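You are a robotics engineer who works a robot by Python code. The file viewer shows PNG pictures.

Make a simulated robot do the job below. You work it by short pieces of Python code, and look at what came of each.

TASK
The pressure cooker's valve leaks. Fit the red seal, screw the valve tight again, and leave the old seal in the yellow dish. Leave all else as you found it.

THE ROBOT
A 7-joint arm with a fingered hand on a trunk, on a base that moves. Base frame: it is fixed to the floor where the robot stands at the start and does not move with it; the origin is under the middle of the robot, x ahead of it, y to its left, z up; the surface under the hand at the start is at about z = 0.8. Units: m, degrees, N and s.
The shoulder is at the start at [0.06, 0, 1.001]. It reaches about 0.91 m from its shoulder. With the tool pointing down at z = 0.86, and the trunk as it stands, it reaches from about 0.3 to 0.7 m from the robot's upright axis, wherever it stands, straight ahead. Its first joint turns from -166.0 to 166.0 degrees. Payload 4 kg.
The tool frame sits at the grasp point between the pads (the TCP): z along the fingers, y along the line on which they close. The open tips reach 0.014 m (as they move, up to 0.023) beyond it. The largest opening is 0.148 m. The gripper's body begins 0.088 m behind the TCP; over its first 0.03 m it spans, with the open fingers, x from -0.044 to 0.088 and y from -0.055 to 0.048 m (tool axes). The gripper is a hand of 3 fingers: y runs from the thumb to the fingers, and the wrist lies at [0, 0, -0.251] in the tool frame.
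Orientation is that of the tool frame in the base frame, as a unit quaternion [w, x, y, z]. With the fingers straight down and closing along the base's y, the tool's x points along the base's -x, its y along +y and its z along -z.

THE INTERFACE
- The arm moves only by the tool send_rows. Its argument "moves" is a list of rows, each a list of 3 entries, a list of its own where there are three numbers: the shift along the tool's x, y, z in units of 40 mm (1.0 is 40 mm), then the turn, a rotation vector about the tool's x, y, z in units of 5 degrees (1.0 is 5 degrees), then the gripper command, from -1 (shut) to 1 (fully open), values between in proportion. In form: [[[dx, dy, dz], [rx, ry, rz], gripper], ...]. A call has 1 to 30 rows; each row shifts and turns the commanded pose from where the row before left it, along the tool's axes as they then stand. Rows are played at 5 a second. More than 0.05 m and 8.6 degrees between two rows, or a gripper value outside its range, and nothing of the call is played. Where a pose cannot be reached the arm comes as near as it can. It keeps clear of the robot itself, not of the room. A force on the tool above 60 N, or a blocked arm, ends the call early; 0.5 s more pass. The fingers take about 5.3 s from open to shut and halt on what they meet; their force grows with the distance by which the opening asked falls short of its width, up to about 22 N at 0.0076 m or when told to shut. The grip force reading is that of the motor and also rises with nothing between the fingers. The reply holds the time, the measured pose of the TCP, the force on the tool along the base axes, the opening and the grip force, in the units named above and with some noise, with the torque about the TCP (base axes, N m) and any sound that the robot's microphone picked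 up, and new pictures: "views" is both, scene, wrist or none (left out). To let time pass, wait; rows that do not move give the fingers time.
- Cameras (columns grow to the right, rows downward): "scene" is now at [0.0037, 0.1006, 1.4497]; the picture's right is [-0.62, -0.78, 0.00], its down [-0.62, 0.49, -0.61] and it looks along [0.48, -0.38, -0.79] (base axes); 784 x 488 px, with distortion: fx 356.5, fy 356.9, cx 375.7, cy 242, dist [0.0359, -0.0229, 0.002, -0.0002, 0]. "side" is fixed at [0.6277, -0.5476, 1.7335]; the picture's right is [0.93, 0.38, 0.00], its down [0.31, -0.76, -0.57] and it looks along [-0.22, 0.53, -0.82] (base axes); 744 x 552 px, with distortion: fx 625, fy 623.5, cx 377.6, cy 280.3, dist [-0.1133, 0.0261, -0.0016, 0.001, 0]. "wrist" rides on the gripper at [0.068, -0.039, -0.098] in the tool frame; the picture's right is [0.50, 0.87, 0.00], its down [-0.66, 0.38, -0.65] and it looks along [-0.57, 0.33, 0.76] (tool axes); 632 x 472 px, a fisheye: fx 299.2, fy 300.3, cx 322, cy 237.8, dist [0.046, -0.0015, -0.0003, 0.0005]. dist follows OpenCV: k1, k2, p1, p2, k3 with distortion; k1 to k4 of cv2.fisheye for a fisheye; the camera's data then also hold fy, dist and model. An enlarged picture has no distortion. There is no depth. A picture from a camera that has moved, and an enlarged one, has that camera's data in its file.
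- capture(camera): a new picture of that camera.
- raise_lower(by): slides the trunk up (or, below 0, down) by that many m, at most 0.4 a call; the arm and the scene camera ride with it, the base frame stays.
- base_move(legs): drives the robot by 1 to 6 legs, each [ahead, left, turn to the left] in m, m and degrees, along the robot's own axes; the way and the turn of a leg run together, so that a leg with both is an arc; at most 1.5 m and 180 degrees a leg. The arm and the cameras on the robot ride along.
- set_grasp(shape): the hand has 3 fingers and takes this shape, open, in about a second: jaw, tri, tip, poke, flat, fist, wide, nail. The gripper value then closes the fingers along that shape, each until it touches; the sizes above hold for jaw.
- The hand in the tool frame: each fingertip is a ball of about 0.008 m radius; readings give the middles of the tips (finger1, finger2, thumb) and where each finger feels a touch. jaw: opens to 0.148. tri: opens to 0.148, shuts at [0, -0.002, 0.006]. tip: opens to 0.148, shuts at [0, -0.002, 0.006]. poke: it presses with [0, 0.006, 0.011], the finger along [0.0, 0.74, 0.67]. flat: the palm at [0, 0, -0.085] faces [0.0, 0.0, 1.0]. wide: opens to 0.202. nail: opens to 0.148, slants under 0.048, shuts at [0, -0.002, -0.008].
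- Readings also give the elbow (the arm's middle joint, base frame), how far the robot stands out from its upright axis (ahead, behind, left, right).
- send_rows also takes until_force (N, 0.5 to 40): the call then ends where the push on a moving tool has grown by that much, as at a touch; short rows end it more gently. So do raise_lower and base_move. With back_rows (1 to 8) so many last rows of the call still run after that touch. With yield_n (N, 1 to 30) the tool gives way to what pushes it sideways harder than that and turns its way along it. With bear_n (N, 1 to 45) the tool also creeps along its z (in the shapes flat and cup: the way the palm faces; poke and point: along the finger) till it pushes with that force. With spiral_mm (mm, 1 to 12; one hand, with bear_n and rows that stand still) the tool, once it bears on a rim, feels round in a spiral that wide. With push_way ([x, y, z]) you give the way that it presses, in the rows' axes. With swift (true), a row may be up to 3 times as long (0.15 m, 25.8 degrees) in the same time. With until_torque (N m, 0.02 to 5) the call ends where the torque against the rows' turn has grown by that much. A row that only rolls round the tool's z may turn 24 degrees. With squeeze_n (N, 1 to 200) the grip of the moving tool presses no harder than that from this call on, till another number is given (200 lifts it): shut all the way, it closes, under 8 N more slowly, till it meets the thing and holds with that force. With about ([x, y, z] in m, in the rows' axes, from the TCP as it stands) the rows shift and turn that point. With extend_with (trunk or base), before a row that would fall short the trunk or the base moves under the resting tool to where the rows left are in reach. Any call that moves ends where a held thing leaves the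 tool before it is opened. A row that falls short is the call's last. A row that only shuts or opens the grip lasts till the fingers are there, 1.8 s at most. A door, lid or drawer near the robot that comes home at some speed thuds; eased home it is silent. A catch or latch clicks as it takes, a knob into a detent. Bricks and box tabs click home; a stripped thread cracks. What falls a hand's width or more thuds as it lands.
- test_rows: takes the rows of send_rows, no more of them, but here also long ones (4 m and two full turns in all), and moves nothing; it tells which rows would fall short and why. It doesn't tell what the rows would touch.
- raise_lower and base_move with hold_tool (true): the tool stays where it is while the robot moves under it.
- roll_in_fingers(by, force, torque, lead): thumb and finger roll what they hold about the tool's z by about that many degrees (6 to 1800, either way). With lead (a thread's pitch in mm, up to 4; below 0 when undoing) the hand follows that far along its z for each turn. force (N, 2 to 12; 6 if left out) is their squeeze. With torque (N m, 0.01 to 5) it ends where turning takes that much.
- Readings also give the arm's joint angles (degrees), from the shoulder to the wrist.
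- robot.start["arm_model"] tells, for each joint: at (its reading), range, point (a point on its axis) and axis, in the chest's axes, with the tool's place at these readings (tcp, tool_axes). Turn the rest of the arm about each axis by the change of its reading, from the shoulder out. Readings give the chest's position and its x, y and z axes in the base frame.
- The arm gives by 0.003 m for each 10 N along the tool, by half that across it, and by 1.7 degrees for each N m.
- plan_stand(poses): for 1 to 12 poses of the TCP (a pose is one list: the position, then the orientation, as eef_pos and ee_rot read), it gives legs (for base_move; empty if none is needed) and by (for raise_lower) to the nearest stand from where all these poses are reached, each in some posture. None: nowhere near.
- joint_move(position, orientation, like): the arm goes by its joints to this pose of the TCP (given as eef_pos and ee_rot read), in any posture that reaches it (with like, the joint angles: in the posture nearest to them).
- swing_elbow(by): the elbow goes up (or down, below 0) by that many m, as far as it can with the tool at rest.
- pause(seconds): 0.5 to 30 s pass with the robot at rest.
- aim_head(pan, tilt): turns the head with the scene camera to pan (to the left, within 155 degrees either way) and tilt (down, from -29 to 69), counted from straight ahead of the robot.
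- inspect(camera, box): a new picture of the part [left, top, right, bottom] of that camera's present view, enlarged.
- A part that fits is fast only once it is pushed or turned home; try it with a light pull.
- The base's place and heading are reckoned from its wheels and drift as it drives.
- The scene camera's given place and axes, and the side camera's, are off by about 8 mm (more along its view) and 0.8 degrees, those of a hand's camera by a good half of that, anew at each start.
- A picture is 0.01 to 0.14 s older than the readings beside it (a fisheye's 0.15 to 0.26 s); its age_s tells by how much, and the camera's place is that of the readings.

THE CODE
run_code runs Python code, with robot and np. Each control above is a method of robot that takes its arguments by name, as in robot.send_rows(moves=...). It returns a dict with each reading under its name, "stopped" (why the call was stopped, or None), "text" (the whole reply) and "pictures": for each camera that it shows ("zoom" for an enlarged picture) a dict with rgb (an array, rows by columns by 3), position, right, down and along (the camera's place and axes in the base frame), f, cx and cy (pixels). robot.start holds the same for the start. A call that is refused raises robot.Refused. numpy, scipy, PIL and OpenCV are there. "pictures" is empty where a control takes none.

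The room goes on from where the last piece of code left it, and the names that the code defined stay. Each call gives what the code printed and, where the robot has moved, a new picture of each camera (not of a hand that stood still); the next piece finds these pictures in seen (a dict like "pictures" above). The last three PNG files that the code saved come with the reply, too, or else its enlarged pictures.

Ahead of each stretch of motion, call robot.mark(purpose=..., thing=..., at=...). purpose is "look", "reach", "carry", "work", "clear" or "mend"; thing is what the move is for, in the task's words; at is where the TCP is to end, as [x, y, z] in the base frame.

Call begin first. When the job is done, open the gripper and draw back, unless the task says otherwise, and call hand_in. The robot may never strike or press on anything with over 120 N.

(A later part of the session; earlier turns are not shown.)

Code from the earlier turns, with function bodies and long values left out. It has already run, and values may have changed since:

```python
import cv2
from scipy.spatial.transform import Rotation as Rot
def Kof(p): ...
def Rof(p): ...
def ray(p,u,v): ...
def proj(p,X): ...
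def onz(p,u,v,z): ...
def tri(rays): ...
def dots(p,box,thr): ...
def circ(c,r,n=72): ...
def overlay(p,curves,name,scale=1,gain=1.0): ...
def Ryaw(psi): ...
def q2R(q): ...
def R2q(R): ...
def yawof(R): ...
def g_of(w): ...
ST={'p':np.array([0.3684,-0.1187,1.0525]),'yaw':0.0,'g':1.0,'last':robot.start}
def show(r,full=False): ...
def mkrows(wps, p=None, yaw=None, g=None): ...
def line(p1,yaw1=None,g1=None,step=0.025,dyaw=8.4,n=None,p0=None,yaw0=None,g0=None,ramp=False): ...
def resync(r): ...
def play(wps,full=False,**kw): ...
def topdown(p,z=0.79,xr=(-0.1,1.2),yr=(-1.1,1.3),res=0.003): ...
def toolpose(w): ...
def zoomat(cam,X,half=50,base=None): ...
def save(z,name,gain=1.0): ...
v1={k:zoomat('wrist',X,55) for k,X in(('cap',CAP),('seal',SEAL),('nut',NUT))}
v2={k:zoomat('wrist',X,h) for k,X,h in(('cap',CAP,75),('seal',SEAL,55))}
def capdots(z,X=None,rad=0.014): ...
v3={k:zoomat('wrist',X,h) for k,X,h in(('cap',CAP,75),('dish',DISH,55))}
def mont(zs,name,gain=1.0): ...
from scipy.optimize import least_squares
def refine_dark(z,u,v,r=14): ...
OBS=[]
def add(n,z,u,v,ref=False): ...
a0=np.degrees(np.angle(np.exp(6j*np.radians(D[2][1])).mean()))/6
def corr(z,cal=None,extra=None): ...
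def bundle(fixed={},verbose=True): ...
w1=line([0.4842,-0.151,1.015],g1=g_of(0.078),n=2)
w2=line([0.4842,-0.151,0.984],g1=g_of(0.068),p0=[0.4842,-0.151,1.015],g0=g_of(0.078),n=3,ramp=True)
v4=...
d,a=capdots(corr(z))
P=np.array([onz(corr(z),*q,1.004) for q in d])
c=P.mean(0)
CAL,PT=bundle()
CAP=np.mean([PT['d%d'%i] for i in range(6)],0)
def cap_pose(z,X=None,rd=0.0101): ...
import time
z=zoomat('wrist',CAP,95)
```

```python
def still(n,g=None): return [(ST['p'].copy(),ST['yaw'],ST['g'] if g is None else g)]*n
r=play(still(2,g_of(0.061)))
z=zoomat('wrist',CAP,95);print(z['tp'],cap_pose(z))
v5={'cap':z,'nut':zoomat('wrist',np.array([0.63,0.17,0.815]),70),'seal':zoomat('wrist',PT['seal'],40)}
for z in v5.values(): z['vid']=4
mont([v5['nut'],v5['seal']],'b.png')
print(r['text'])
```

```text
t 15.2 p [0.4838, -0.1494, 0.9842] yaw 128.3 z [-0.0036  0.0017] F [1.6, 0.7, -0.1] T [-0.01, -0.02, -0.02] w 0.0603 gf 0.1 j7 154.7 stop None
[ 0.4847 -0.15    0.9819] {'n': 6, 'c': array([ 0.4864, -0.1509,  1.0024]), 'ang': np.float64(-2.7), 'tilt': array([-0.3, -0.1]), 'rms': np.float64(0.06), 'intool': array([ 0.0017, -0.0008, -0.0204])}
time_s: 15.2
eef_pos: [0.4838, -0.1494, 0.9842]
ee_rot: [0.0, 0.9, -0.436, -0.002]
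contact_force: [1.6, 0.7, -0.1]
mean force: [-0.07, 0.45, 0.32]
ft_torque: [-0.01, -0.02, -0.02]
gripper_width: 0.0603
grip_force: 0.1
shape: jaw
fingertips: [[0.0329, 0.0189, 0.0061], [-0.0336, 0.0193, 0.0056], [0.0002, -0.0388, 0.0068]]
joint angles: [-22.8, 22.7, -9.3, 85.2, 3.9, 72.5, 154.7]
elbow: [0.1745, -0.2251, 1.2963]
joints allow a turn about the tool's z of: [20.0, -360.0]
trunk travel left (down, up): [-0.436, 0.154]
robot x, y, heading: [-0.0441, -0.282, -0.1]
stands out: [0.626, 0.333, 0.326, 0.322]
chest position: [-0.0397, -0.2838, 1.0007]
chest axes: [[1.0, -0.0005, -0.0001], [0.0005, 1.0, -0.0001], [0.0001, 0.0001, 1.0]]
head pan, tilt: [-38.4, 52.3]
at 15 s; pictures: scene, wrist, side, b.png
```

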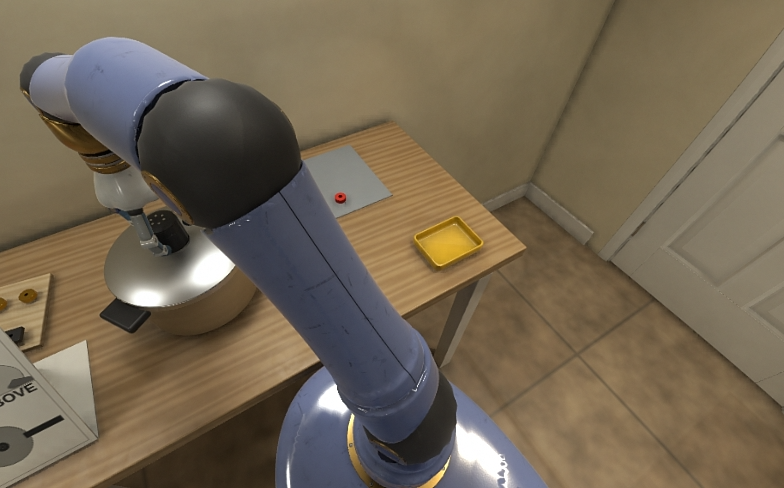

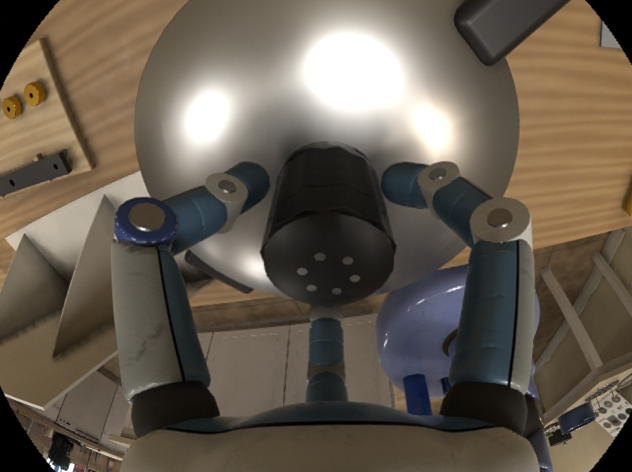

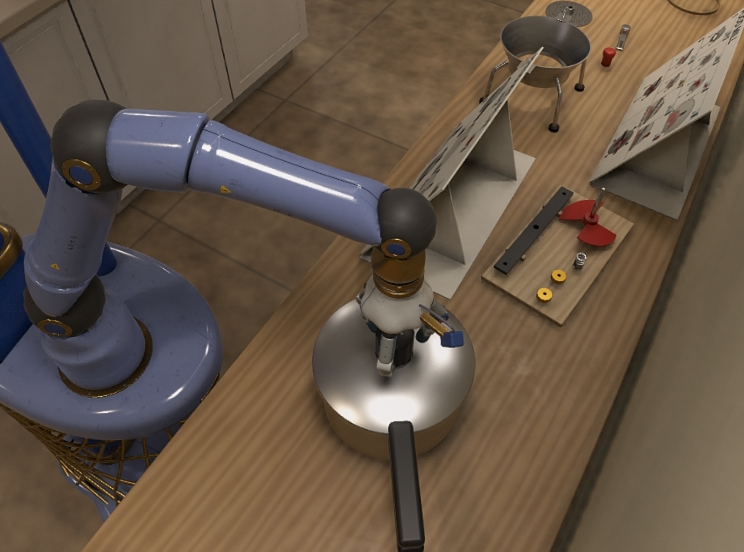

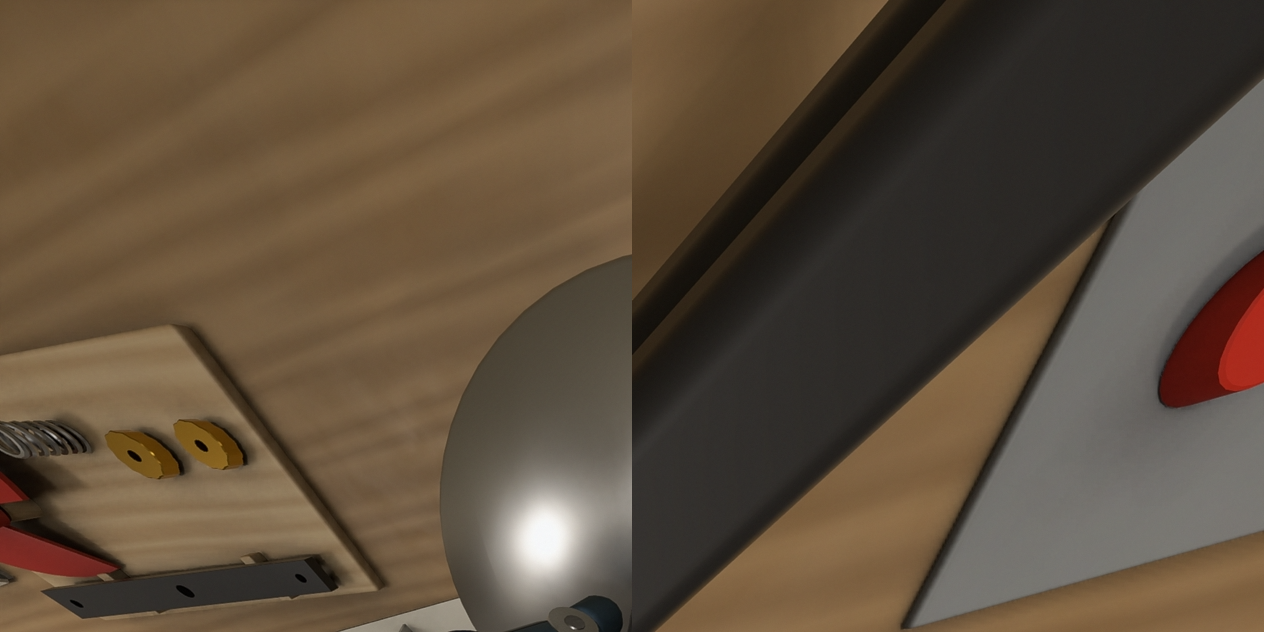

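```python
for z,e in((v1['cap'],[0.3696,-0.1228,1.0512]),(v2['cap'],[0.4398,-0.1379,1.0515]),(v3['cap'],[0.4882,-0.1466,1.035]),(v4['cap'],[0.4838,-0.1494,0.9838]),(v5['cap'],[0.4838,-0.1494,0.9842])):
    print(z['tR'].T@(z['position']-e), z['tR'][:,2], z['tp']-e)
z=v5['cap'];d,a=capdots(corr(z));P=np.array([onz(corr(z),*q,1.004) for q in d]);c=P.mean(0)
for q,p_ in zip(d,P):
    a=np.degrees(np.arctan2(p_[1]-c[1],p_[0]-c[0])); add('d%d'%(int(round((a-a0)/60))%6),z,*q)
add('n1',v5['nut'],201,445.5,1);add('n2',v5['nut'],134.5,456,1);add('h1',v5['nut'],300.5,578,1);add('h2',v5['nut'],185,591,1);add('cc',v5['nut'],466,595.5)
add('m1',v5['seal'],908-632,627)
LAG={1:np.r_[np.array([0.0704,-0.015,0])/14,0,0,np.radians(-115/14)],2:np.r_[np.array([0.049,-0.009,-0.015])/14,0,0,np.radians(-117/14)],3:np.r_[0,0,-0.0103,0,0,0]}
def bundle(verbose=True,fixed={}):
    names=sorted(set(o[0] for o in OBS)); nv=1+max(o[1].get('vid',0) for o in OBS)
    P0=np.array([tri([ray(z,u,v) for n,z,u,v in OBS if n==k])[0] for k in names])
    def un(x): return {'wrist':x[:6],'scene':x[6:12],'side':x[12:18]},x[18:18+7*nv].reshape(nv,7),dict(zip(names,x[18+7*nv:].reshape(-1,3)))
    def res(x):
        cal,ex,P=un(x); out=[]; cache={}
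        for n,z,u,v in OBS:
            if id(z) not in cache: cache[id(z)]=corr(z,cal,(ex[z['vid'],:6]-LAG.get(z['vid'],np.zeros(6))*(0.25+ex[z['vid'],6]*100)) if 'vid' in z else None)
            out+=list((proj(cache[id(z)],P[n])[0]-[u,v])/(1.0 if n[0] in 'dnhs' else 2.0))
        out+=list(x[:6]/np.array([.003]*3+[.006]*3))+list(x[6:12]/np.array([.008]*3+[.012]*3))+list(x[12:18]/np.array([.008]*3+[.012]*3))
        out+=list((ex/np.array([.0007]*3+[.002]*3+[.002])).ravel())
        out+=[(P['m1'][2]-P['m2'][2])/.001,(P['m1'][2]-P['cc'][2]-.001)/.002]
        for k,(val,s) in fixed.items(): out+=list((P[k]-val)/s)
        return np.array(out)
    s=least_squares(res,np.r_[np.zeros(18+7*nv),P0.ravel()],x_scale=0.001)
    sd=np.sqrt(np.diag(np.linalg.inv(s.jac.T@s.jac)))
    cal,ex,P=un(s.x); cs,_,Ps=un(sd)
    if verbose:
        print('cost',s.cost,len(s.fun)-len(s.x))
        for k in cal: print(k,cal[k],cs[k])
        print(ex)
        for k in P: print(k,P[k],Ps[k])
    return cal,P
CAL,PT=bundle()
CAP=np.mean([PT['d%d'%i] for i in range(6)],0);print('cap',CAP,np.mean([np.linalg.norm(PT['d%d'%i]-CAP) for i in range(6)]))
print(cap_pose(v5['cap']))
```

```text
[ 0.0689 -0.0389 -0.0986] [ 0.0007 -0.0013 -1.    ] [-0.0009  0.0001  0.0006]
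[ 0.0696 -0.0385 -0.0966] [-0.0008 -0.0051 -1.    ] [ 0.0011  0.0012 -0.0014]
[ 0.0694 -0.0397 -0.0968] [-0.0037  0.0035 -1.    ] [ 0.0014 -0.0006 -0.0012]
[ 0.069  -0.0392 -0.0957] [-0.0019  0.0026 -1.    ] [ 0.0008 -0.0006 -0.0023]
[ 0.069  -0.0393 -0.0957] [-0.0008  0.0027 -1.    ] [ 0.0009 -0.0006 -0.0023]
cost 7.178478496215838 118
wrist [ 0.002  -0.0034 -0.0004  0.0052  0.0027  0.0031] [0.0008 0.0007 0.0028 0.0013 0.0014 0.0043]
scene [-0.0018 -0.0015 -0.0009 -0.0098  0.0051  0.0003] [0.0032 0.0025 0.0034 0.0016 0.0024 0.0046]
side [-0.0008 -0.0086 -0.0016  0.0067 -0.0012  0.0134] [0.0038 0.0033 0.0053 0.0029 0.0045 0.0048]
[[ 0.0001  0.     -0.0004  0.0003  0.0003 -0.0004 -0.    ]
 [-0.0001  0.0002 -0.0004 -0.0001  0.0006 -0.0001 -0.0007]
 [ 0.0002  0.0004  0.0003 -0.0001 -0.0008 -0.     -0.0009]
 [ 0.0002  0.      0.0002 -0.      0.0003 -0.      0.0018]
 [-0.0003 -0.0005  0.0004  0.      0.0002  0.0003  0.    ]]
cc [0.5092 0.067  0.7943] [0.0012 0.0016 0.004 ]
d0 [ 0.4938 -0.1511  1.0058] [0.0005 0.0004 0.003 ]
d1 [ 0.4892 -0.1422  1.0058] [0.0005 0.0004 0.003 ]
d2 [ 0.4792 -0.1417  1.0057] [0.0005 0.0004 0.003 ]
d3 [ 0.4738 -0.1501  1.0058] [0.0004 0.0004 0.003 ]
d4 [ 0.4783 -0.159   1.0058] [0.0005 0.0004 0.003 ]
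d5 [ 0.4883 -0.1595  1.0058] [0.0005 0.0004 0.003 ]
h1 [0.5795 0.1627 0.8213] [0.0016 0.0023 0.0038]
h2 [0.61   0.2708 0.8214] [0.0021 0.0035 0.0041]
m1 [ 0.4747 -0.4662  0.7952] [0.0016 0.0024 0.0039]
m2 [ 0.4491 -0.6341  0.7954] [0.0024 0.0037 0.004 ]
n1 [0.6638 0.1285 0.8176] [0.0019 0.0021 0.0038]
n2 [0.678  0.1788 0.8175] [0.0021 0.0025 0.0039]
seal [ 0.5171 -0.5178  0.809 ] [0.0018 0.0027 0.0039]
cap [ 0.4838 -0.1506  1.0058] 0.010024715165331663
{'n': 6, 'c': array([ 0.4834, -0.1498,  1.0047]), 'ang': np.float64(-3.0), 'tilt': array([-0.2, -0.1]), 'rms': np.float64(0.04), 'intool': array([-0.001 ,  0.0009, -0.0228])}
at 15 s; pictures: none, as the robot has not moved
```

```python
ref_side=zoomat('side',CAP-[0,0,.02],45); ref_scene=zoomat('scene',CAP-[0,0,.02],40)
r=play(still(4,-1),full=True)
print(cap_pose(zoomat('wrist',CAP,95),rd=0.01))
```

```text
time_s: 17.5
eef_pos: [0.4833, -0.1494, 0.9827]
ee_rot: [0.0, 0.9, -0.436, -0.003]
contact_force: [-1.4, 1.3, -0.8]
mean force: [-0.29, 0.67, -0.03]
ft_torque: [-0.02, 0.06, 0.01]
gripper_width: 0.0454
grip_force: 22.0
shape: jaw
fingertips: [[0.0254, 0.0156, 0.0048], [-0.0254, 0.0142, 0.005], [0.0004, -0.0275, 0.0045]]
touch: [[0.0221, 0.0128, 0.005], [-0.0218, 0.0141, 0.005], [0.001, -0.0227, 0.0043]]
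joint angles: [-22.8, 22.9, -9.2, 85.0, 4.0, 72.6, 154.7]
elbow: [0.1735, -0.223, 1.2985]
joints allow a turn about the tool's z of: [20.0, -360.0]
trunk travel left (down, up): [-0.436, 0.154]
robot x, y, heading: [-0.0442, -0.282, -0.1]
stands out: [0.626, 0.333, 0.326, 0.322]
chest position: [-0.0397, -0.2836, 1.0006]
chest axes: [[1.0, -0.0005, -0.0001], [0.0005, 1.0, -0.0003], [0.0001, 0.0003, 1.0]]
head pan, tilt: [-38.4, 52.3]
{'n': 6, 'c': array([ 0.4838, -0.1502,  1.0073]), 'ang': np.float64(-2.8), 'tilt': array([-0.2, -0.1]), 'rms': np.float64(0.05), 'intool': array([-0.0001,  0.0009, -0.0242])}
at 18 s; pictures: scene, wrist, side, 089_zoom.png, 091_zoom.png, 094_zoom.png
```

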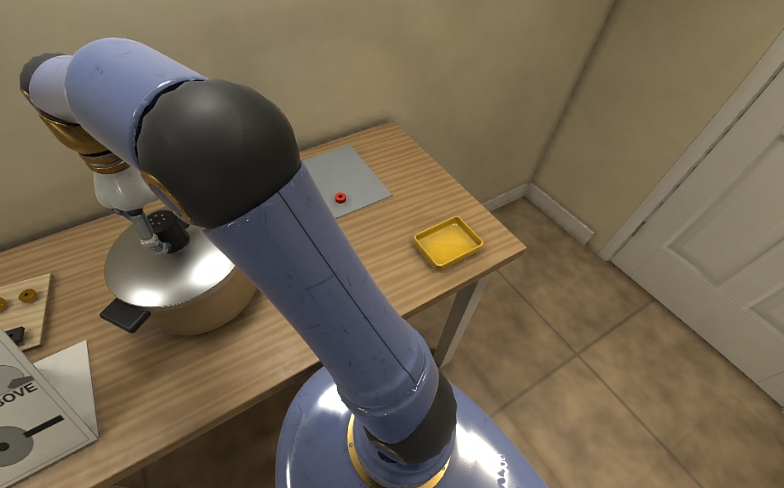

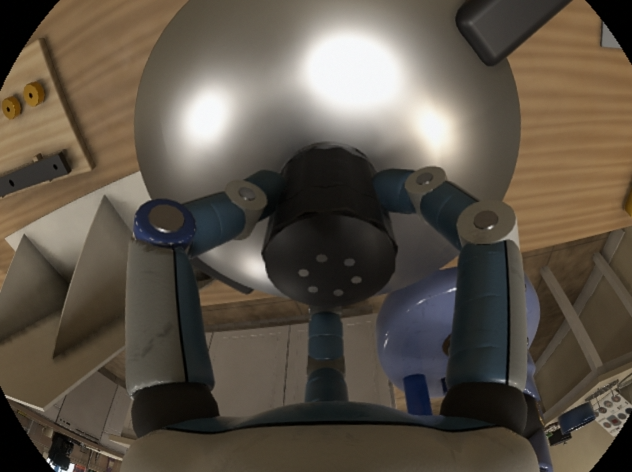

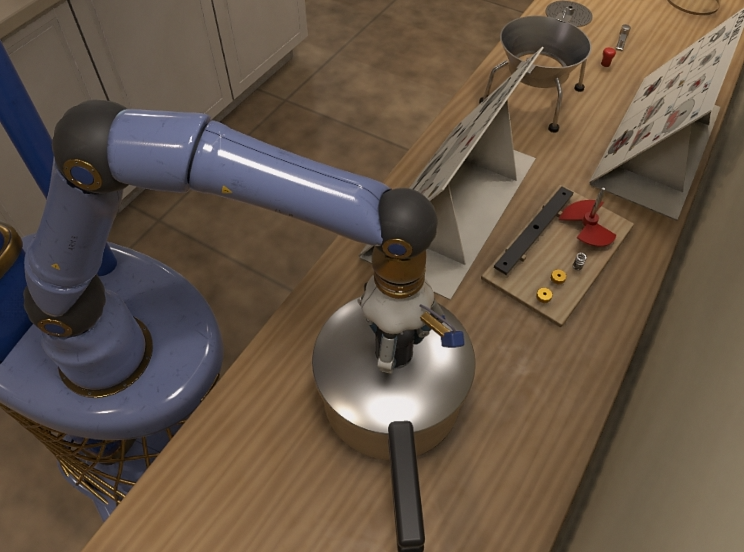

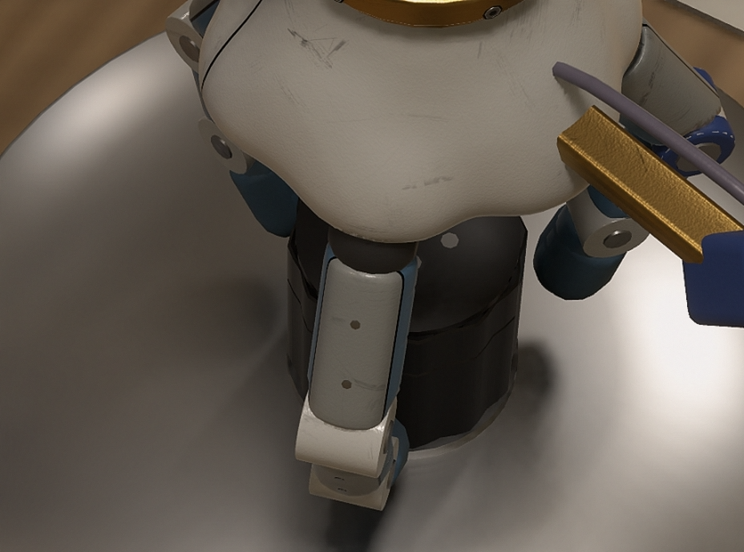

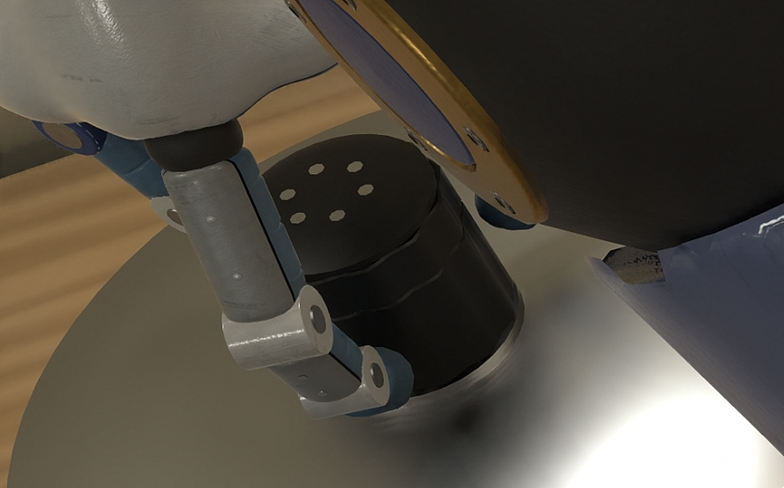

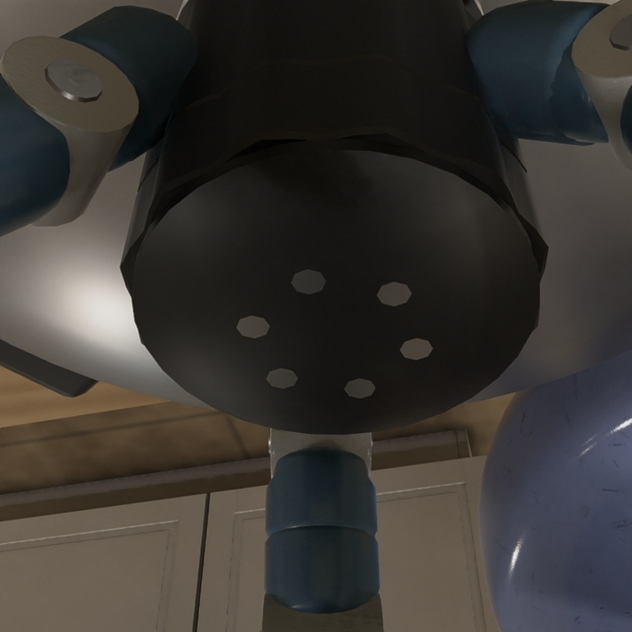

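```python
robot.mark(purpose='work',thing="the valve's cap: unscrew it",at=[0.484,-0.151,0.988])
Y0=ST['yaw'];print(Y0,ST['p'])
def capnow(X=None):
    z=zoomat('wrist',CAP if X is None else X,95)
    try: c=cap_pose(z,X,rd=0.01)
    except Exception as e: c=str(e)
    print('   cap',c);return z
for dy in (5,7,18):
    r=play(line(ST['p'],ST['yaw']+dy,dyaw=4.5 if dy>10 else 3.5),until_torque=0.9)
    z=capnow()
    if r['stopped']: break
print(r['text']);save(z,'a.png')
```

```text
-232.0 [ 0.4842 -0.151   0.984 ]
t 18.4 p [0.4837, -0.1499, 0.9832] yaw 132.6 z [-0.0026 -0.001 ] F [0.5, 1.8, -4.3] T [0.05, 0.03, -0.36] w 0.0451 gf 22.1 j7 150.8 stop None
   cap {'n': 6, 'c': array([ 0.4834, -0.1502,  1.006 ]), 'ang': np.float64(-2.6), 'tilt': array([-0.1,  0.1]), 'rms': np.float64(0.08), 'intool': array([-0.0007,  0.0008, -0.0239])}
t 19.1 p [0.4834, -0.1496, 0.9833] yaw 139.4 z [-0.0049  0.004 ] F [-0.9, 1.9, -4.6] T [-0.02, 0.0, -0.31] w 0.0451 gf 22.0 j7 144.2 stop None
   cap {'n': 5, 'c': array([ 0.4842, -0.1502,  1.0072]), 'ang': np.float64(4.4), 'tilt': array([ 0.2, -0. ]), 'rms': np.float64(0.04), 'intool': array([-0.0008,  0.0009, -0.024 ])}
t 20.4 p [0.4818, -0.1492, 0.9824] yaw 157.7 z [-0.0051  0.0051] F [-5.7, 3.7, -4.1] T [-0.02, 0.05, -0.07] w 0.0448 gf 22.2 j7 126.7 stop None
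   cap {'n': 2, 'c': array([ 0.4833, -0.1505,  1.0064]), 'ang': np.float64(29.3), 'tilt': array([-0.,  0.]), 'rms': np.float64(0.0), 'intool': array([ 0.0006,  0.0009, -0.0239])}
time_s: 20.4
eef_pos: [0.4818, -0.1492, 0.9824]
ee_rot: [-0.002, 0.981, -0.193, -0.003]
contact_force: [-5.7, 3.7, -4.1]
ft_torque: [-0.02, 0.05, -0.07]
gripper_width: 0.0448
grip_force: 22.2
shape: jaw
fingertips: [[0.0274, 0.0142, 0.0053], [-0.0259, 0.0169, 0.005], [0.0004, -0.0275, 0.0045]]
touch: [[0.0237, 0.0107, 0.0049], [-0.0197, 0.0146, 0.0057], [0.0011, -0.0233, 0.0055]]
joint angles: [-19.3, 22.4, -4.4, 85.4, 2.1, 72.4, 126.7]
elbow: [0.1746, -0.2332, 1.2981]
joints allow a turn about the tool's z of: [50.0, -340.0]
trunk travel left (down, up): [-0.436, 0.154]
robot x, y, heading: [-0.0442, -0.282, -0.1]
stands out: [0.629, 0.333, 0.326, 0.322]
chest position: [-0.0389, -0.2822, 1.0008]
chest axes: [[1.0, -0.0003, -0.0001], [0.0003, 1.0, -0.0007], [0.0001, 0.0007, 1.0]]
head pan, tilt: [-38.4, 52.3]
at 20 s; pictures: scene, wrist, side, a.png
```

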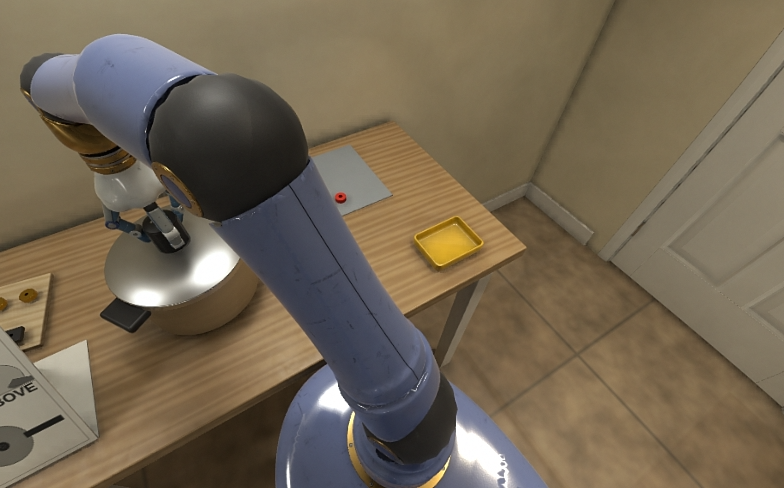

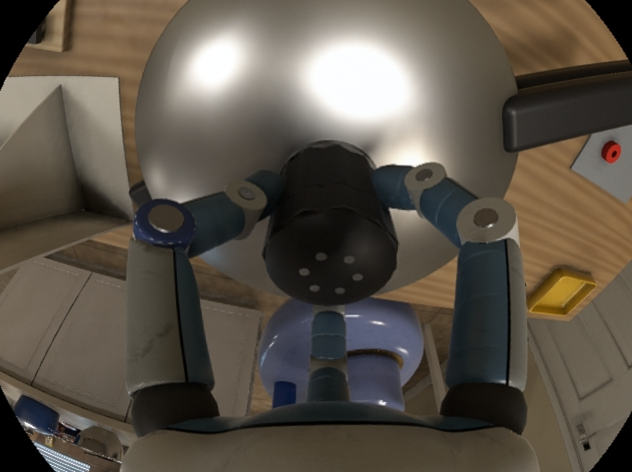

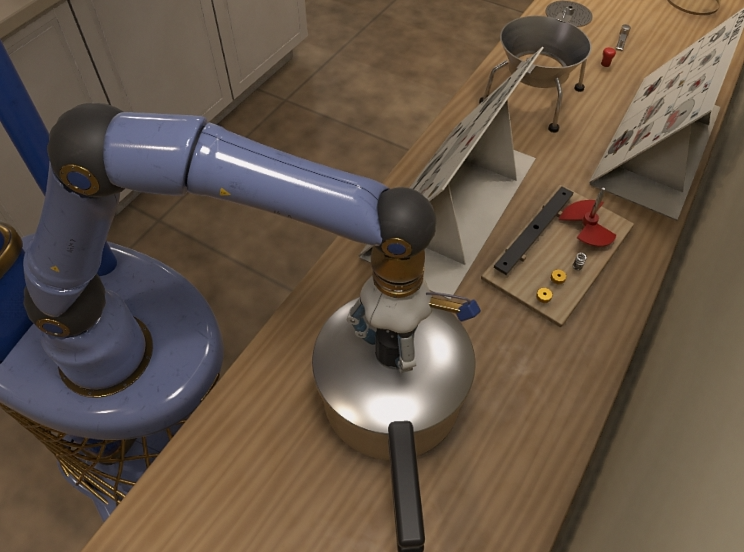

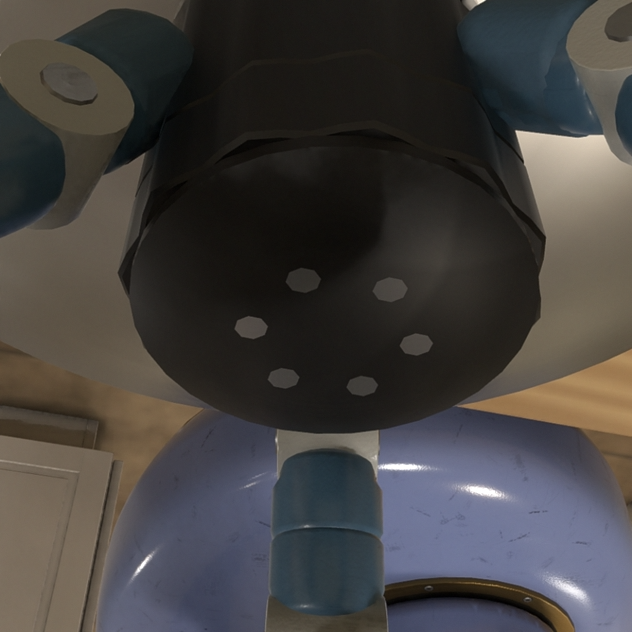

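```python
def capdots(z,X=None,rad=0.014):
    X=CAP if X is None else X
    u,v=proj(z,X)[0]; s=z['f']*rad/np.linalg.norm(X-z['position'])*1.15
    g=np.log(cv2.GaussianBlur(z['rgb'].astype(float).mean(2),(0,0),0.8)+15)
    k=int(s*0.42)|1
    th=cv2.morphologyEx(g,cv2.MORPH_TOPHAT,cv2.getStructuringElement(cv2.MORPH_ELLIPSE,(k,k)))
    yy,xx=np.mgrid[:g.shape[0],:g.shape[1]]
    poly=proj(z,circ(X,0.0165)).astype(np.int32); m=np.zeros(g.shape,np.uint8);cv2.fillPoly(m,[poly],1);m=m>0
    t=np.percentile(th[m],97)*0.5
    n,l,st,ce=cv2.connectedComponentsWithStats(((th>t)).astype(np.uint8))
    out=[(ce[i],st[i,4]) for i in range(1,n) if st[i,4]>12 and m[int(ce[i][1]),int(ce[i][0])] and st[i,4]>0.55*st[i,2]*st[i,3] and max(st[i,2:4])<2.2*min(st[i,2:4])]
    return np.array([o[0] for o in out]),[int(o[1]) for o in out]
print(cap_pose(z,rd=0.01))
def resync(r):
    ST['p']=np.array(r['eef_pos']); y=yawof(q2R(r['ee_rot']))
    y+=360*np.round(((-77-r['joint angles'][6]-(r['joint angles'][0]+22.8)*0+0)-y)/360)
    ST['yaw']=y
r=play(line(ST['p']+[-0.001,0.0007,0],ST['yaw']+90,dyaw=15),bear_n=3,push_way=[0,0,-1])
z=capnow();print(r['text']);save(z,'a.png')
```

```text
{'n': 6, 'c': array([ 0.4832, -0.1505,  1.0062]), 'ang': np.float64(29.4), 'tilt': array([-0.1,  0. ]), 'rms': np.float64(0.04), 'intool': array([ 0.0005,  0.0009, -0.0238])}
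t 22.0 p [0.4816, -0.1509, 0.9833] yaw -112.2 z [ 0.0028 -0.0005] F [-5.9, -0.6, -2.5] T [-0.02, 0.0, -0.02] w 0.0448 gf 22.0 j7 41.4 stop None
   cap {'n': 6, 'c': array([ 0.4832, -0.1515,  1.0078]), 'ang': np.float64(-1.9), 'tilt': array([ 0.4, -0.1]), 'rms': np.float64(0.06), 'intool': array([ 0.0003,  0.0009, -0.0238])}
time_s: 22.0
eef_pos: [0.4816, -0.1509, 0.9833]
ee_rot: [0.001, 0.83, 0.558, 0.001]
contact_force: [-5.9, -0.6, -2.5]
ft_torque: [-0.02, 0.0, -0.02]
gripper_width: 0.0448
grip_force: 22.0
shape: jaw
fingertips: [[0.0258, 0.0143, 0.0045], [-0.0259, 0.0169, 0.005], [0.0004, -0.0275, 0.0045]]
touch: [[0.0222, 0.0117, 0.0046], [-0.0205, 0.0147, 0.0052], [0.0013, -0.024, 0.0054]]
joint angles: [-8.6, 22.4, 10.1, 85.8, -4.1, 72.1, 41.4]
elbow: [0.1779, -0.253, 1.2984]
joints allow a turn about the tool's z of: [140.0, -250.0]
trunk travel left (down, up): [-0.436, 0.154]
robot x, y, heading: [-0.0442, -0.282, -0.1]
stands out: [0.581, 0.333, 0.326, 0.322]
chest position: [-0.0393, -0.2821, 1.0007]
chest axes: [[1.0, -0.0006, 0.0002], [0.0006, 1.0, 0.0], [-0.0002, 0.0, 1.0]]
head pan, tilt: [-38.4, 52.3]
at 22 s; pictures: scene, wrist, side, a.png
```

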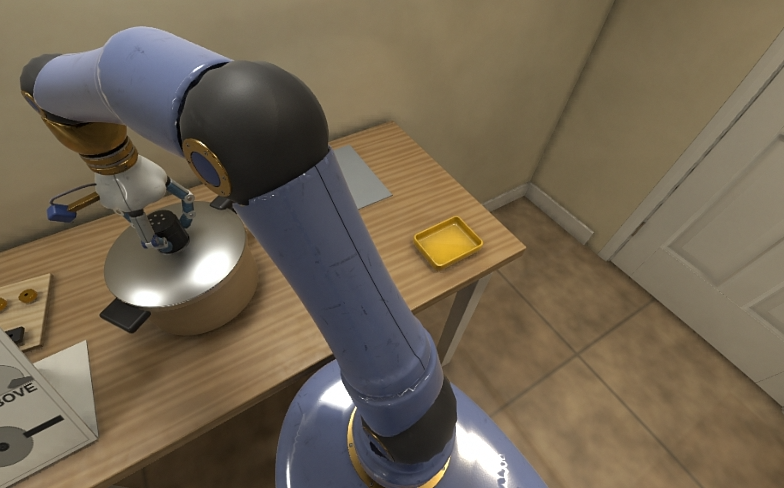

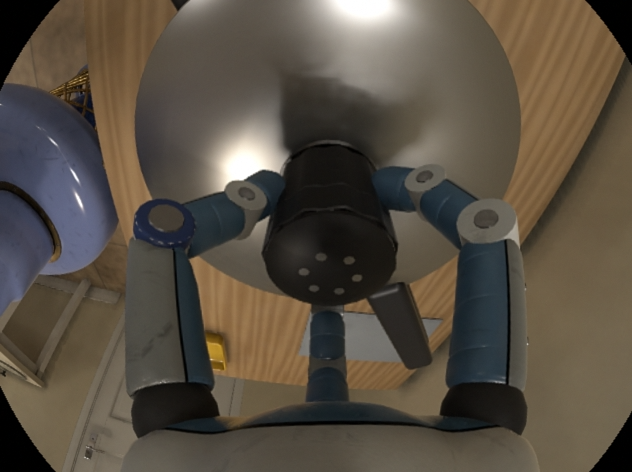

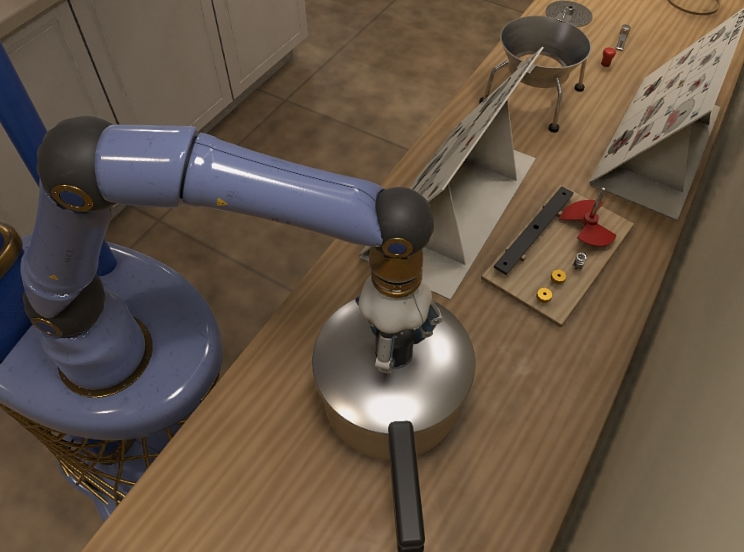

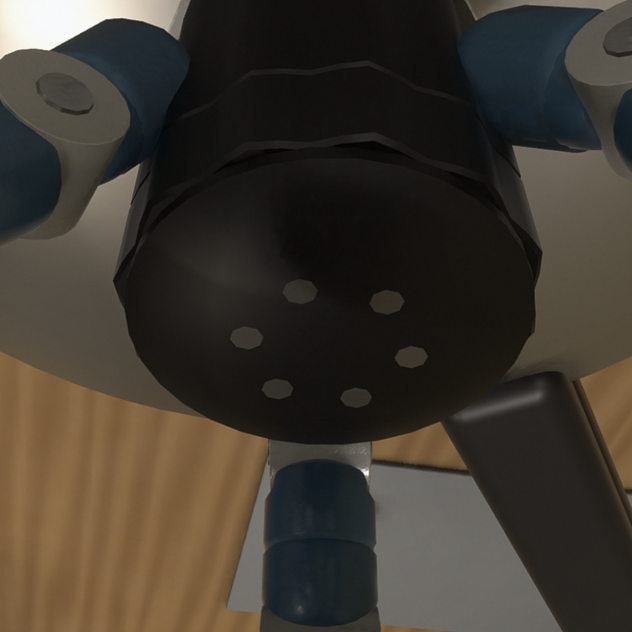

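```python
AX=np.array([0.4833,-0.151]); OFF=np.array([0.0003,0.0009,0])
def screw(dyaw,dstep=18,lead=0.0,ax=None,off=None):
    ax=AX if ax is None else ax; off=OFF if off is None else off
    n=int(np.ceil(abs(dyaw)/dstep)); out=[]
    for i in range(1,n+1):
        y=ST['yaw']+dyaw*i/n
        out.append((np.r_[ax,ST['p'][2]+lead*dyaw*i/n/360]-Ryaw(y)@off,y,ST['g']))
    return out
r=play(screw(205),bear_n=3,push_way=[0,0,-1])
z=capnow();print(r['text']);save(z,'a.png')
```

```text
t 24.9 p [0.4844, -0.1493, 0.9843] yaw 93.1 z [ 0. -0.] F [-0.1, 2.4, -1.3] T [0.05, 0.06, -0.05] w 0.0451 gf 21.9 j7 -150.9 stop None
   cap {'n': 6, 'c': array([ 0.4841, -0.1506,  1.0077]), 'ang': np.float64(22.3), 'tilt': array([-0.1, -0.5]), 'rms': np.float64(0.06), 'intool': array([ 0.0001,  0.0016, -0.0238])}
time_s: 24.9
eef_pos: [0.4844, -0.1493, 0.9843]
ee_rot: [0.0, 0.726, -0.688, 0.0]
contact_force: [-0.1, 2.4, -1.3]
ft_torque: [0.05, 0.06, -0.05]
gripper_width: 0.0451
grip_force: 21.9
shape: jaw
fingertips: [[0.0261, 0.0162, 0.0053], [-0.0264, 0.0166, 0.0047], [0.0004, -0.0275, 0.0045]]
touch: [[0.0223, 0.013, 0.0057], [-0.0211, 0.0157, 0.0039], [0.0006, -0.0228, 0.0051]]
joint angles: [16.6, 28.9, 47.0, 84.9, -21.4, 75.4, -150.9]
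elbow: [0.2052, -0.3085, 1.2843]
joints allow a turn about the tool's z of: [350.0, -50.0]
trunk travel left (down, up): [-0.436, 0.154]
robot x, y, heading: [-0.0441, -0.282, -0.1]
stands out: [0.594, 0.332, 0.326, 0.322]
chest position: [-0.0392, -0.2833, 1.002]
chest axes: [[1.0, -0.0003, -0.0004], [0.0003, 1.0, -0.0004], [0.0004, 0.0004, 1.0]]
head pan, tilt: [-38.4, 52.3]
at 25 s; pictures: scene, wrist, side, a.png
```

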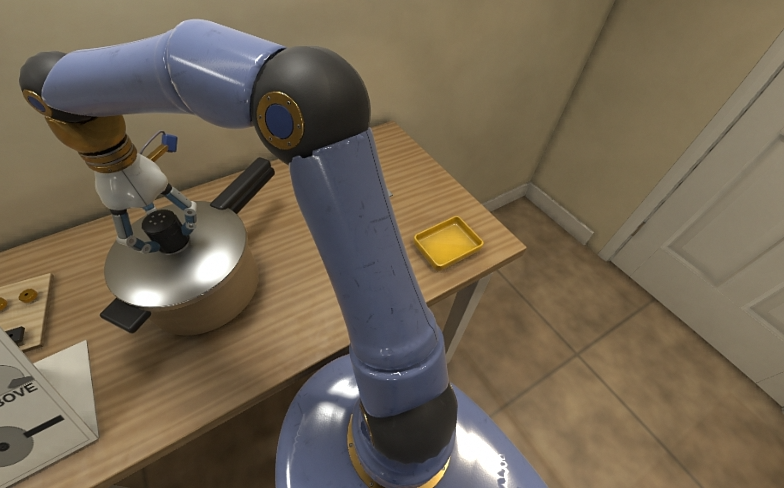

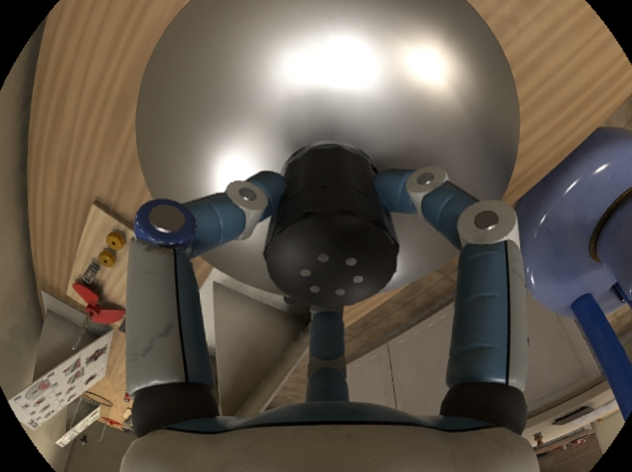

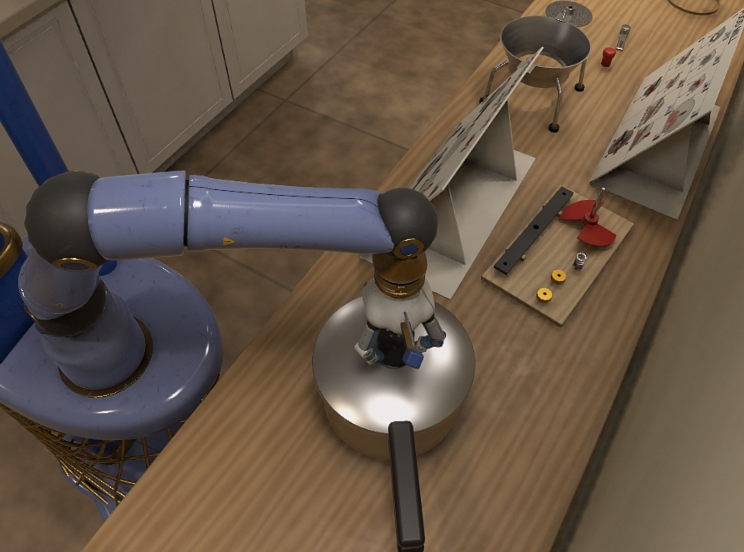

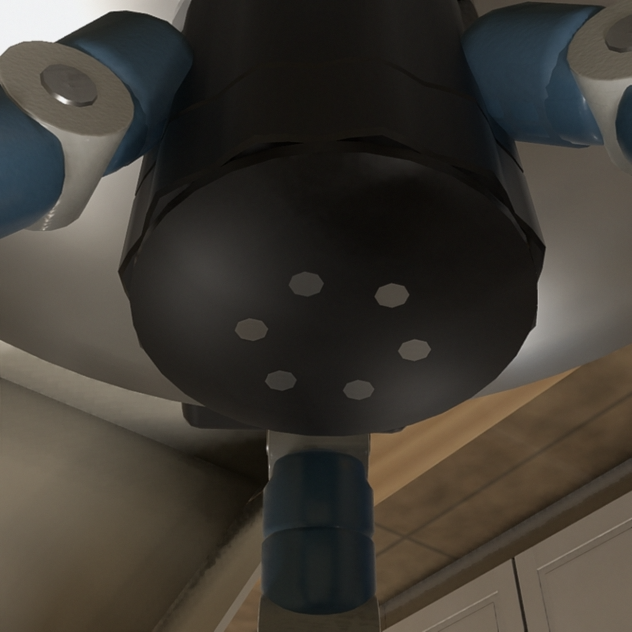

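```python
SBOX=[125,190,205,270]
def scz():
    z=robot.inspect(camera='scene',box=SBOX)['pictures']['zoom'];z['cam']='scene'
    print('scene cam',z['position'],z['along'])
    for k in('position','right','down','along'): z[k]=v2['scap'][k]
    return z
z=scz();print(v2['scap']['position'],v2['scap']['along'],ref_scene['position'],ref_scene['along'])
def hgt(z):
    zc=corr(z);d,a=capdots(zc); o,dd=ray(zc,*d.mean(0)); t=np.dot(CAP[:2]-o[:2],dd[:2])/np.dot(dd[:2],dd[:2]); return len(d),o+t*dd
print(hgt(z),hgt(v2['scap']))
mont([v2['scap'],z],'a.png',1.4)
```

```text
scene cam [-0.035  -0.182   1.4497] [ 0.4789 -0.3801 -0.7913]
[-0.0356 -0.1826  1.4497] [ 0.4791 -0.3799 -0.7913] [-0.0355 -0.1825  1.4497] [ 0.4791 -0.38   -0.7913]
(6, array([ 0.4838, -0.151 ,  1.0068])) (6, array([ 0.4838, -0.1506,  1.0057]))
at 25 s; pictures: a.png
```

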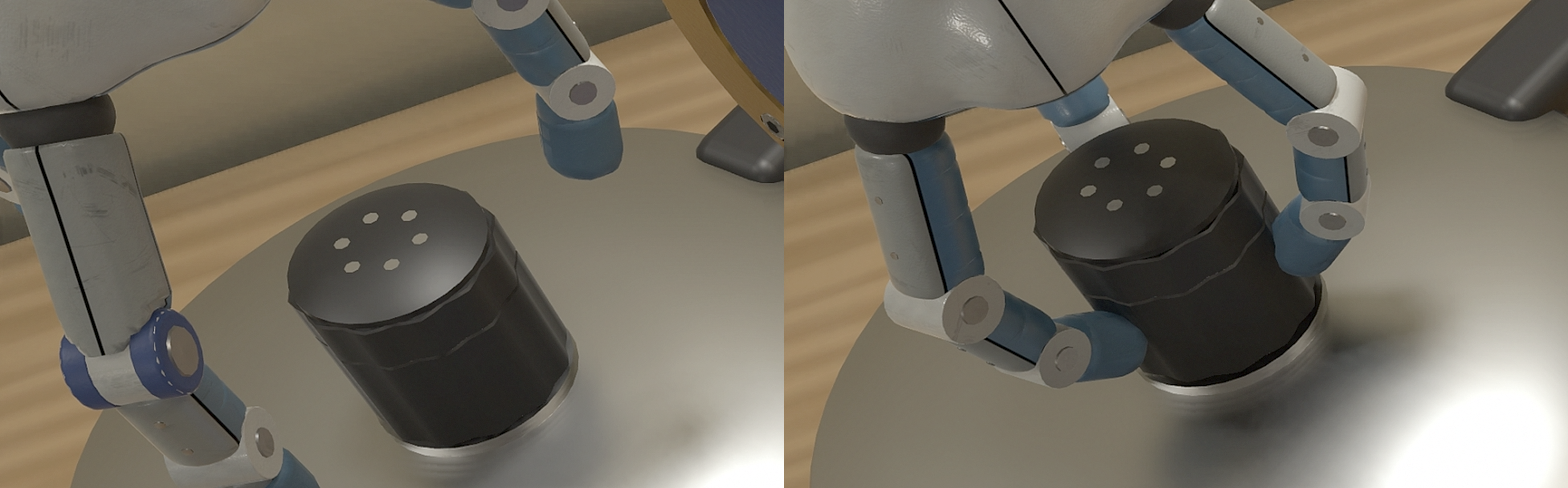

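```python
TURN=325.
def zsync(r): ST['p'][2]=r['eef_pos'][2]-0.0003*r['contact_force'][2]
def unscrew(d):
    global TURN
    z0=ST['last']['eef_pos'][2]
    r=play(screw(d,20),bear_n=3,push_way=[0,0,-1]);zsync(r);TURN+=d
    print('   total',TURN,'rise',round(r['eef_pos'][2]-z0,4),[l for l in r['text'].split('\n') if 'sound' in l or 'allow' in l])
    return r,r['eef_pos'][2]-z0
def rewind(d,dz=0.0):
    r=play(still(1,g_of(0.066)))
    r=play(line(np.r_[AX,ST['p'][2]+dz],ST['yaw']+d,dyaw=23))
    if r['stopped']: raise Exception('stopped')
    r=play(still(1,-1))
    return r
r,rise=unscrew(30)
if rise<0.002:
    rewind(-355,-0.0005)
    z=capnow()
```

```text
t 25.8 p [0.4839, -0.1491, 0.9837] yaw 123.3 z [-0.0037 -0.0026] F [-0.2, 1.8, -3.7] T [0.03, 0.03, -0.07] w 0.0447 gf 21.5 j7 -173.7 stop None
   total 355.0 rise -0.0006 ["joints allow a turn about the tool's z of: [360.0, -20.0]"]
t 28.5 p [0.4837, -0.1487, 0.9832] yaw 123.0 z [-0.0045  0.0001] F [-0.5, -0.9, 0.6] T [-0.03, 0.05, -0.02] w 0.0658 gf 0.0 j7 -173.1 stop None
t 32.1 p [0.4842, -0.1511, 0.985] yaw 127.7 z [0.0009 0.0018] F [0.7, -0.7, 0.0] T [0.02, -0.02, -0.01] w 0.0658 gf 0.2 j7 156.8 stop None
t 33.7 p [0.4851, -0.1505, 0.9841] yaw 128.0 z [-0.0009  0.0027] F [-0.2, 1.3, 0.1] T [0.01, 0.01, 0.0] w 0.0443 gf 21.6 j7 156.4 stop None
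   cap {'n': 6, 'c': array([ 0.4848, -0.1498,  1.0078]), 'ang': np.float64(-7.1), 'tilt': array([-0.2, -0.1]), 'rms': np.float64(0.04), 'intool': array([-0.0011,  0.0004, -0.0238])}
at 34 s; pictures: scene, wrist, side, 120_zoom.png
```

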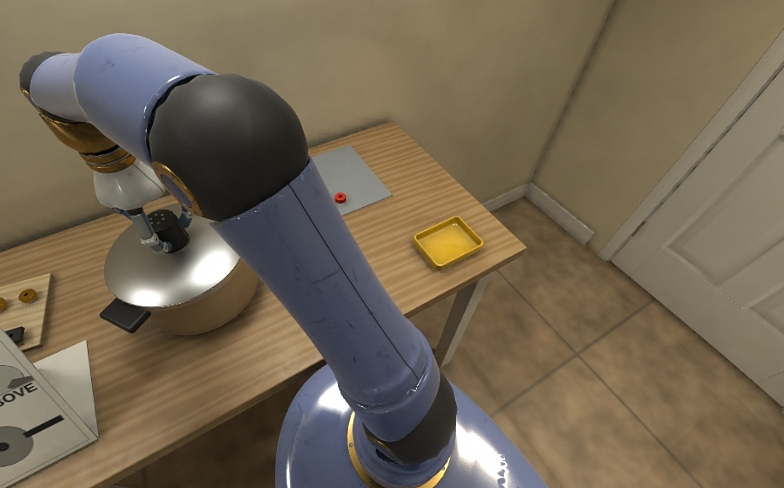

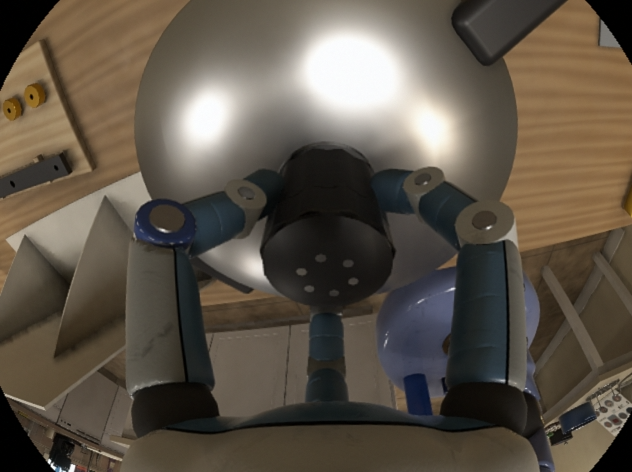

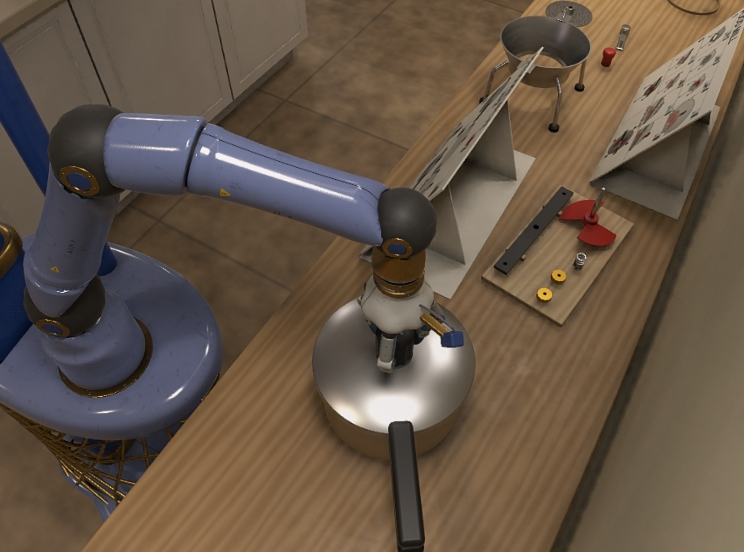

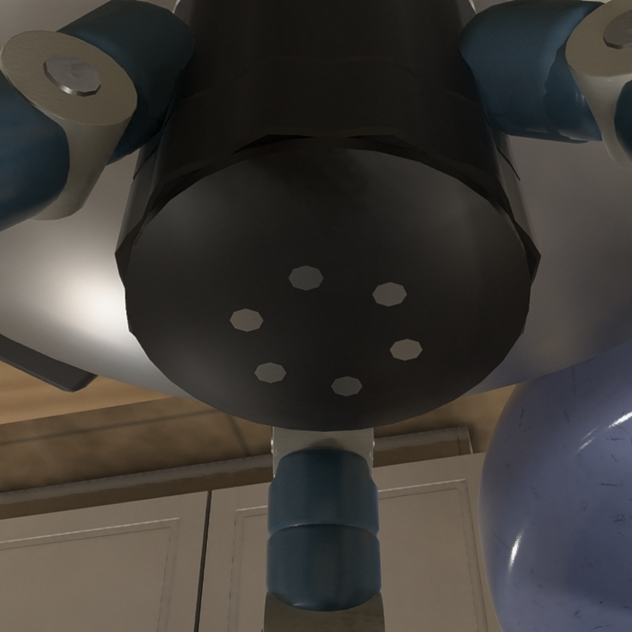

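```python
def tipcentre(r):
    T=np.array(r['fingertips'])[:,:2]; A=2*(T[1:]-T[0]); b=(T[1:]**2).sum(1)-(T[0]**2).sum(); c=np.linalg.solve(A,b); return np.r_[c,0]
def setaxis(r):
    global AX,OFF
    OFF=tipcentre(r); AX=(ST['p']+Ryaw(ST['yaw'])@OFF)[:2]+0.00012*np.array(r['contact_force'][:2]); print('   off',OFF,'ax',AX)
setaxis(ST['last'])
r,rise=unscrew(180)
if rise<0.0025: r,rise=unscrew(175)
z=scz();print(hgt(z));save(z,'a.png',1.4)
```

```text
off [-0.0015  0.0018  0.    ] ax [ 0.481  -0.1508]
t 36.0 p [0.4816, -0.1499, 0.9847] yaw -51.7 z [0.0053 0.0019] F [6.6, -2.1, -2.7] T [-0.02, -0.08, 0.0] w 0.0445 gf 21.3 j7 -14.6 stop None
   total 535.0 rise 0.0006 ["joints allow a turn about the tool's z of: [200.0, -190.0]"]
t 38.2 p [0.4837, -0.1507, 0.9849] yaw 123.1 z [-0.001  -0.0018] F [-1.8, 1.5, -5.0] T [0.02, 0.02, -0.03] w 0.0449 gf 22.0 j7 -173.8 stop None
   total 710.0 rise 0.0002 ["joints allow a turn about the tool's z of: [360.0, -20.0]"]
scene cam [-0.0348 -0.183   1.4495] [ 0.4786 -0.3796 -0.7917]
(6, array([ 0.4838, -0.1503,  1.0082]))
at 38 s; pictures: scene, wrist, side, a.png
```

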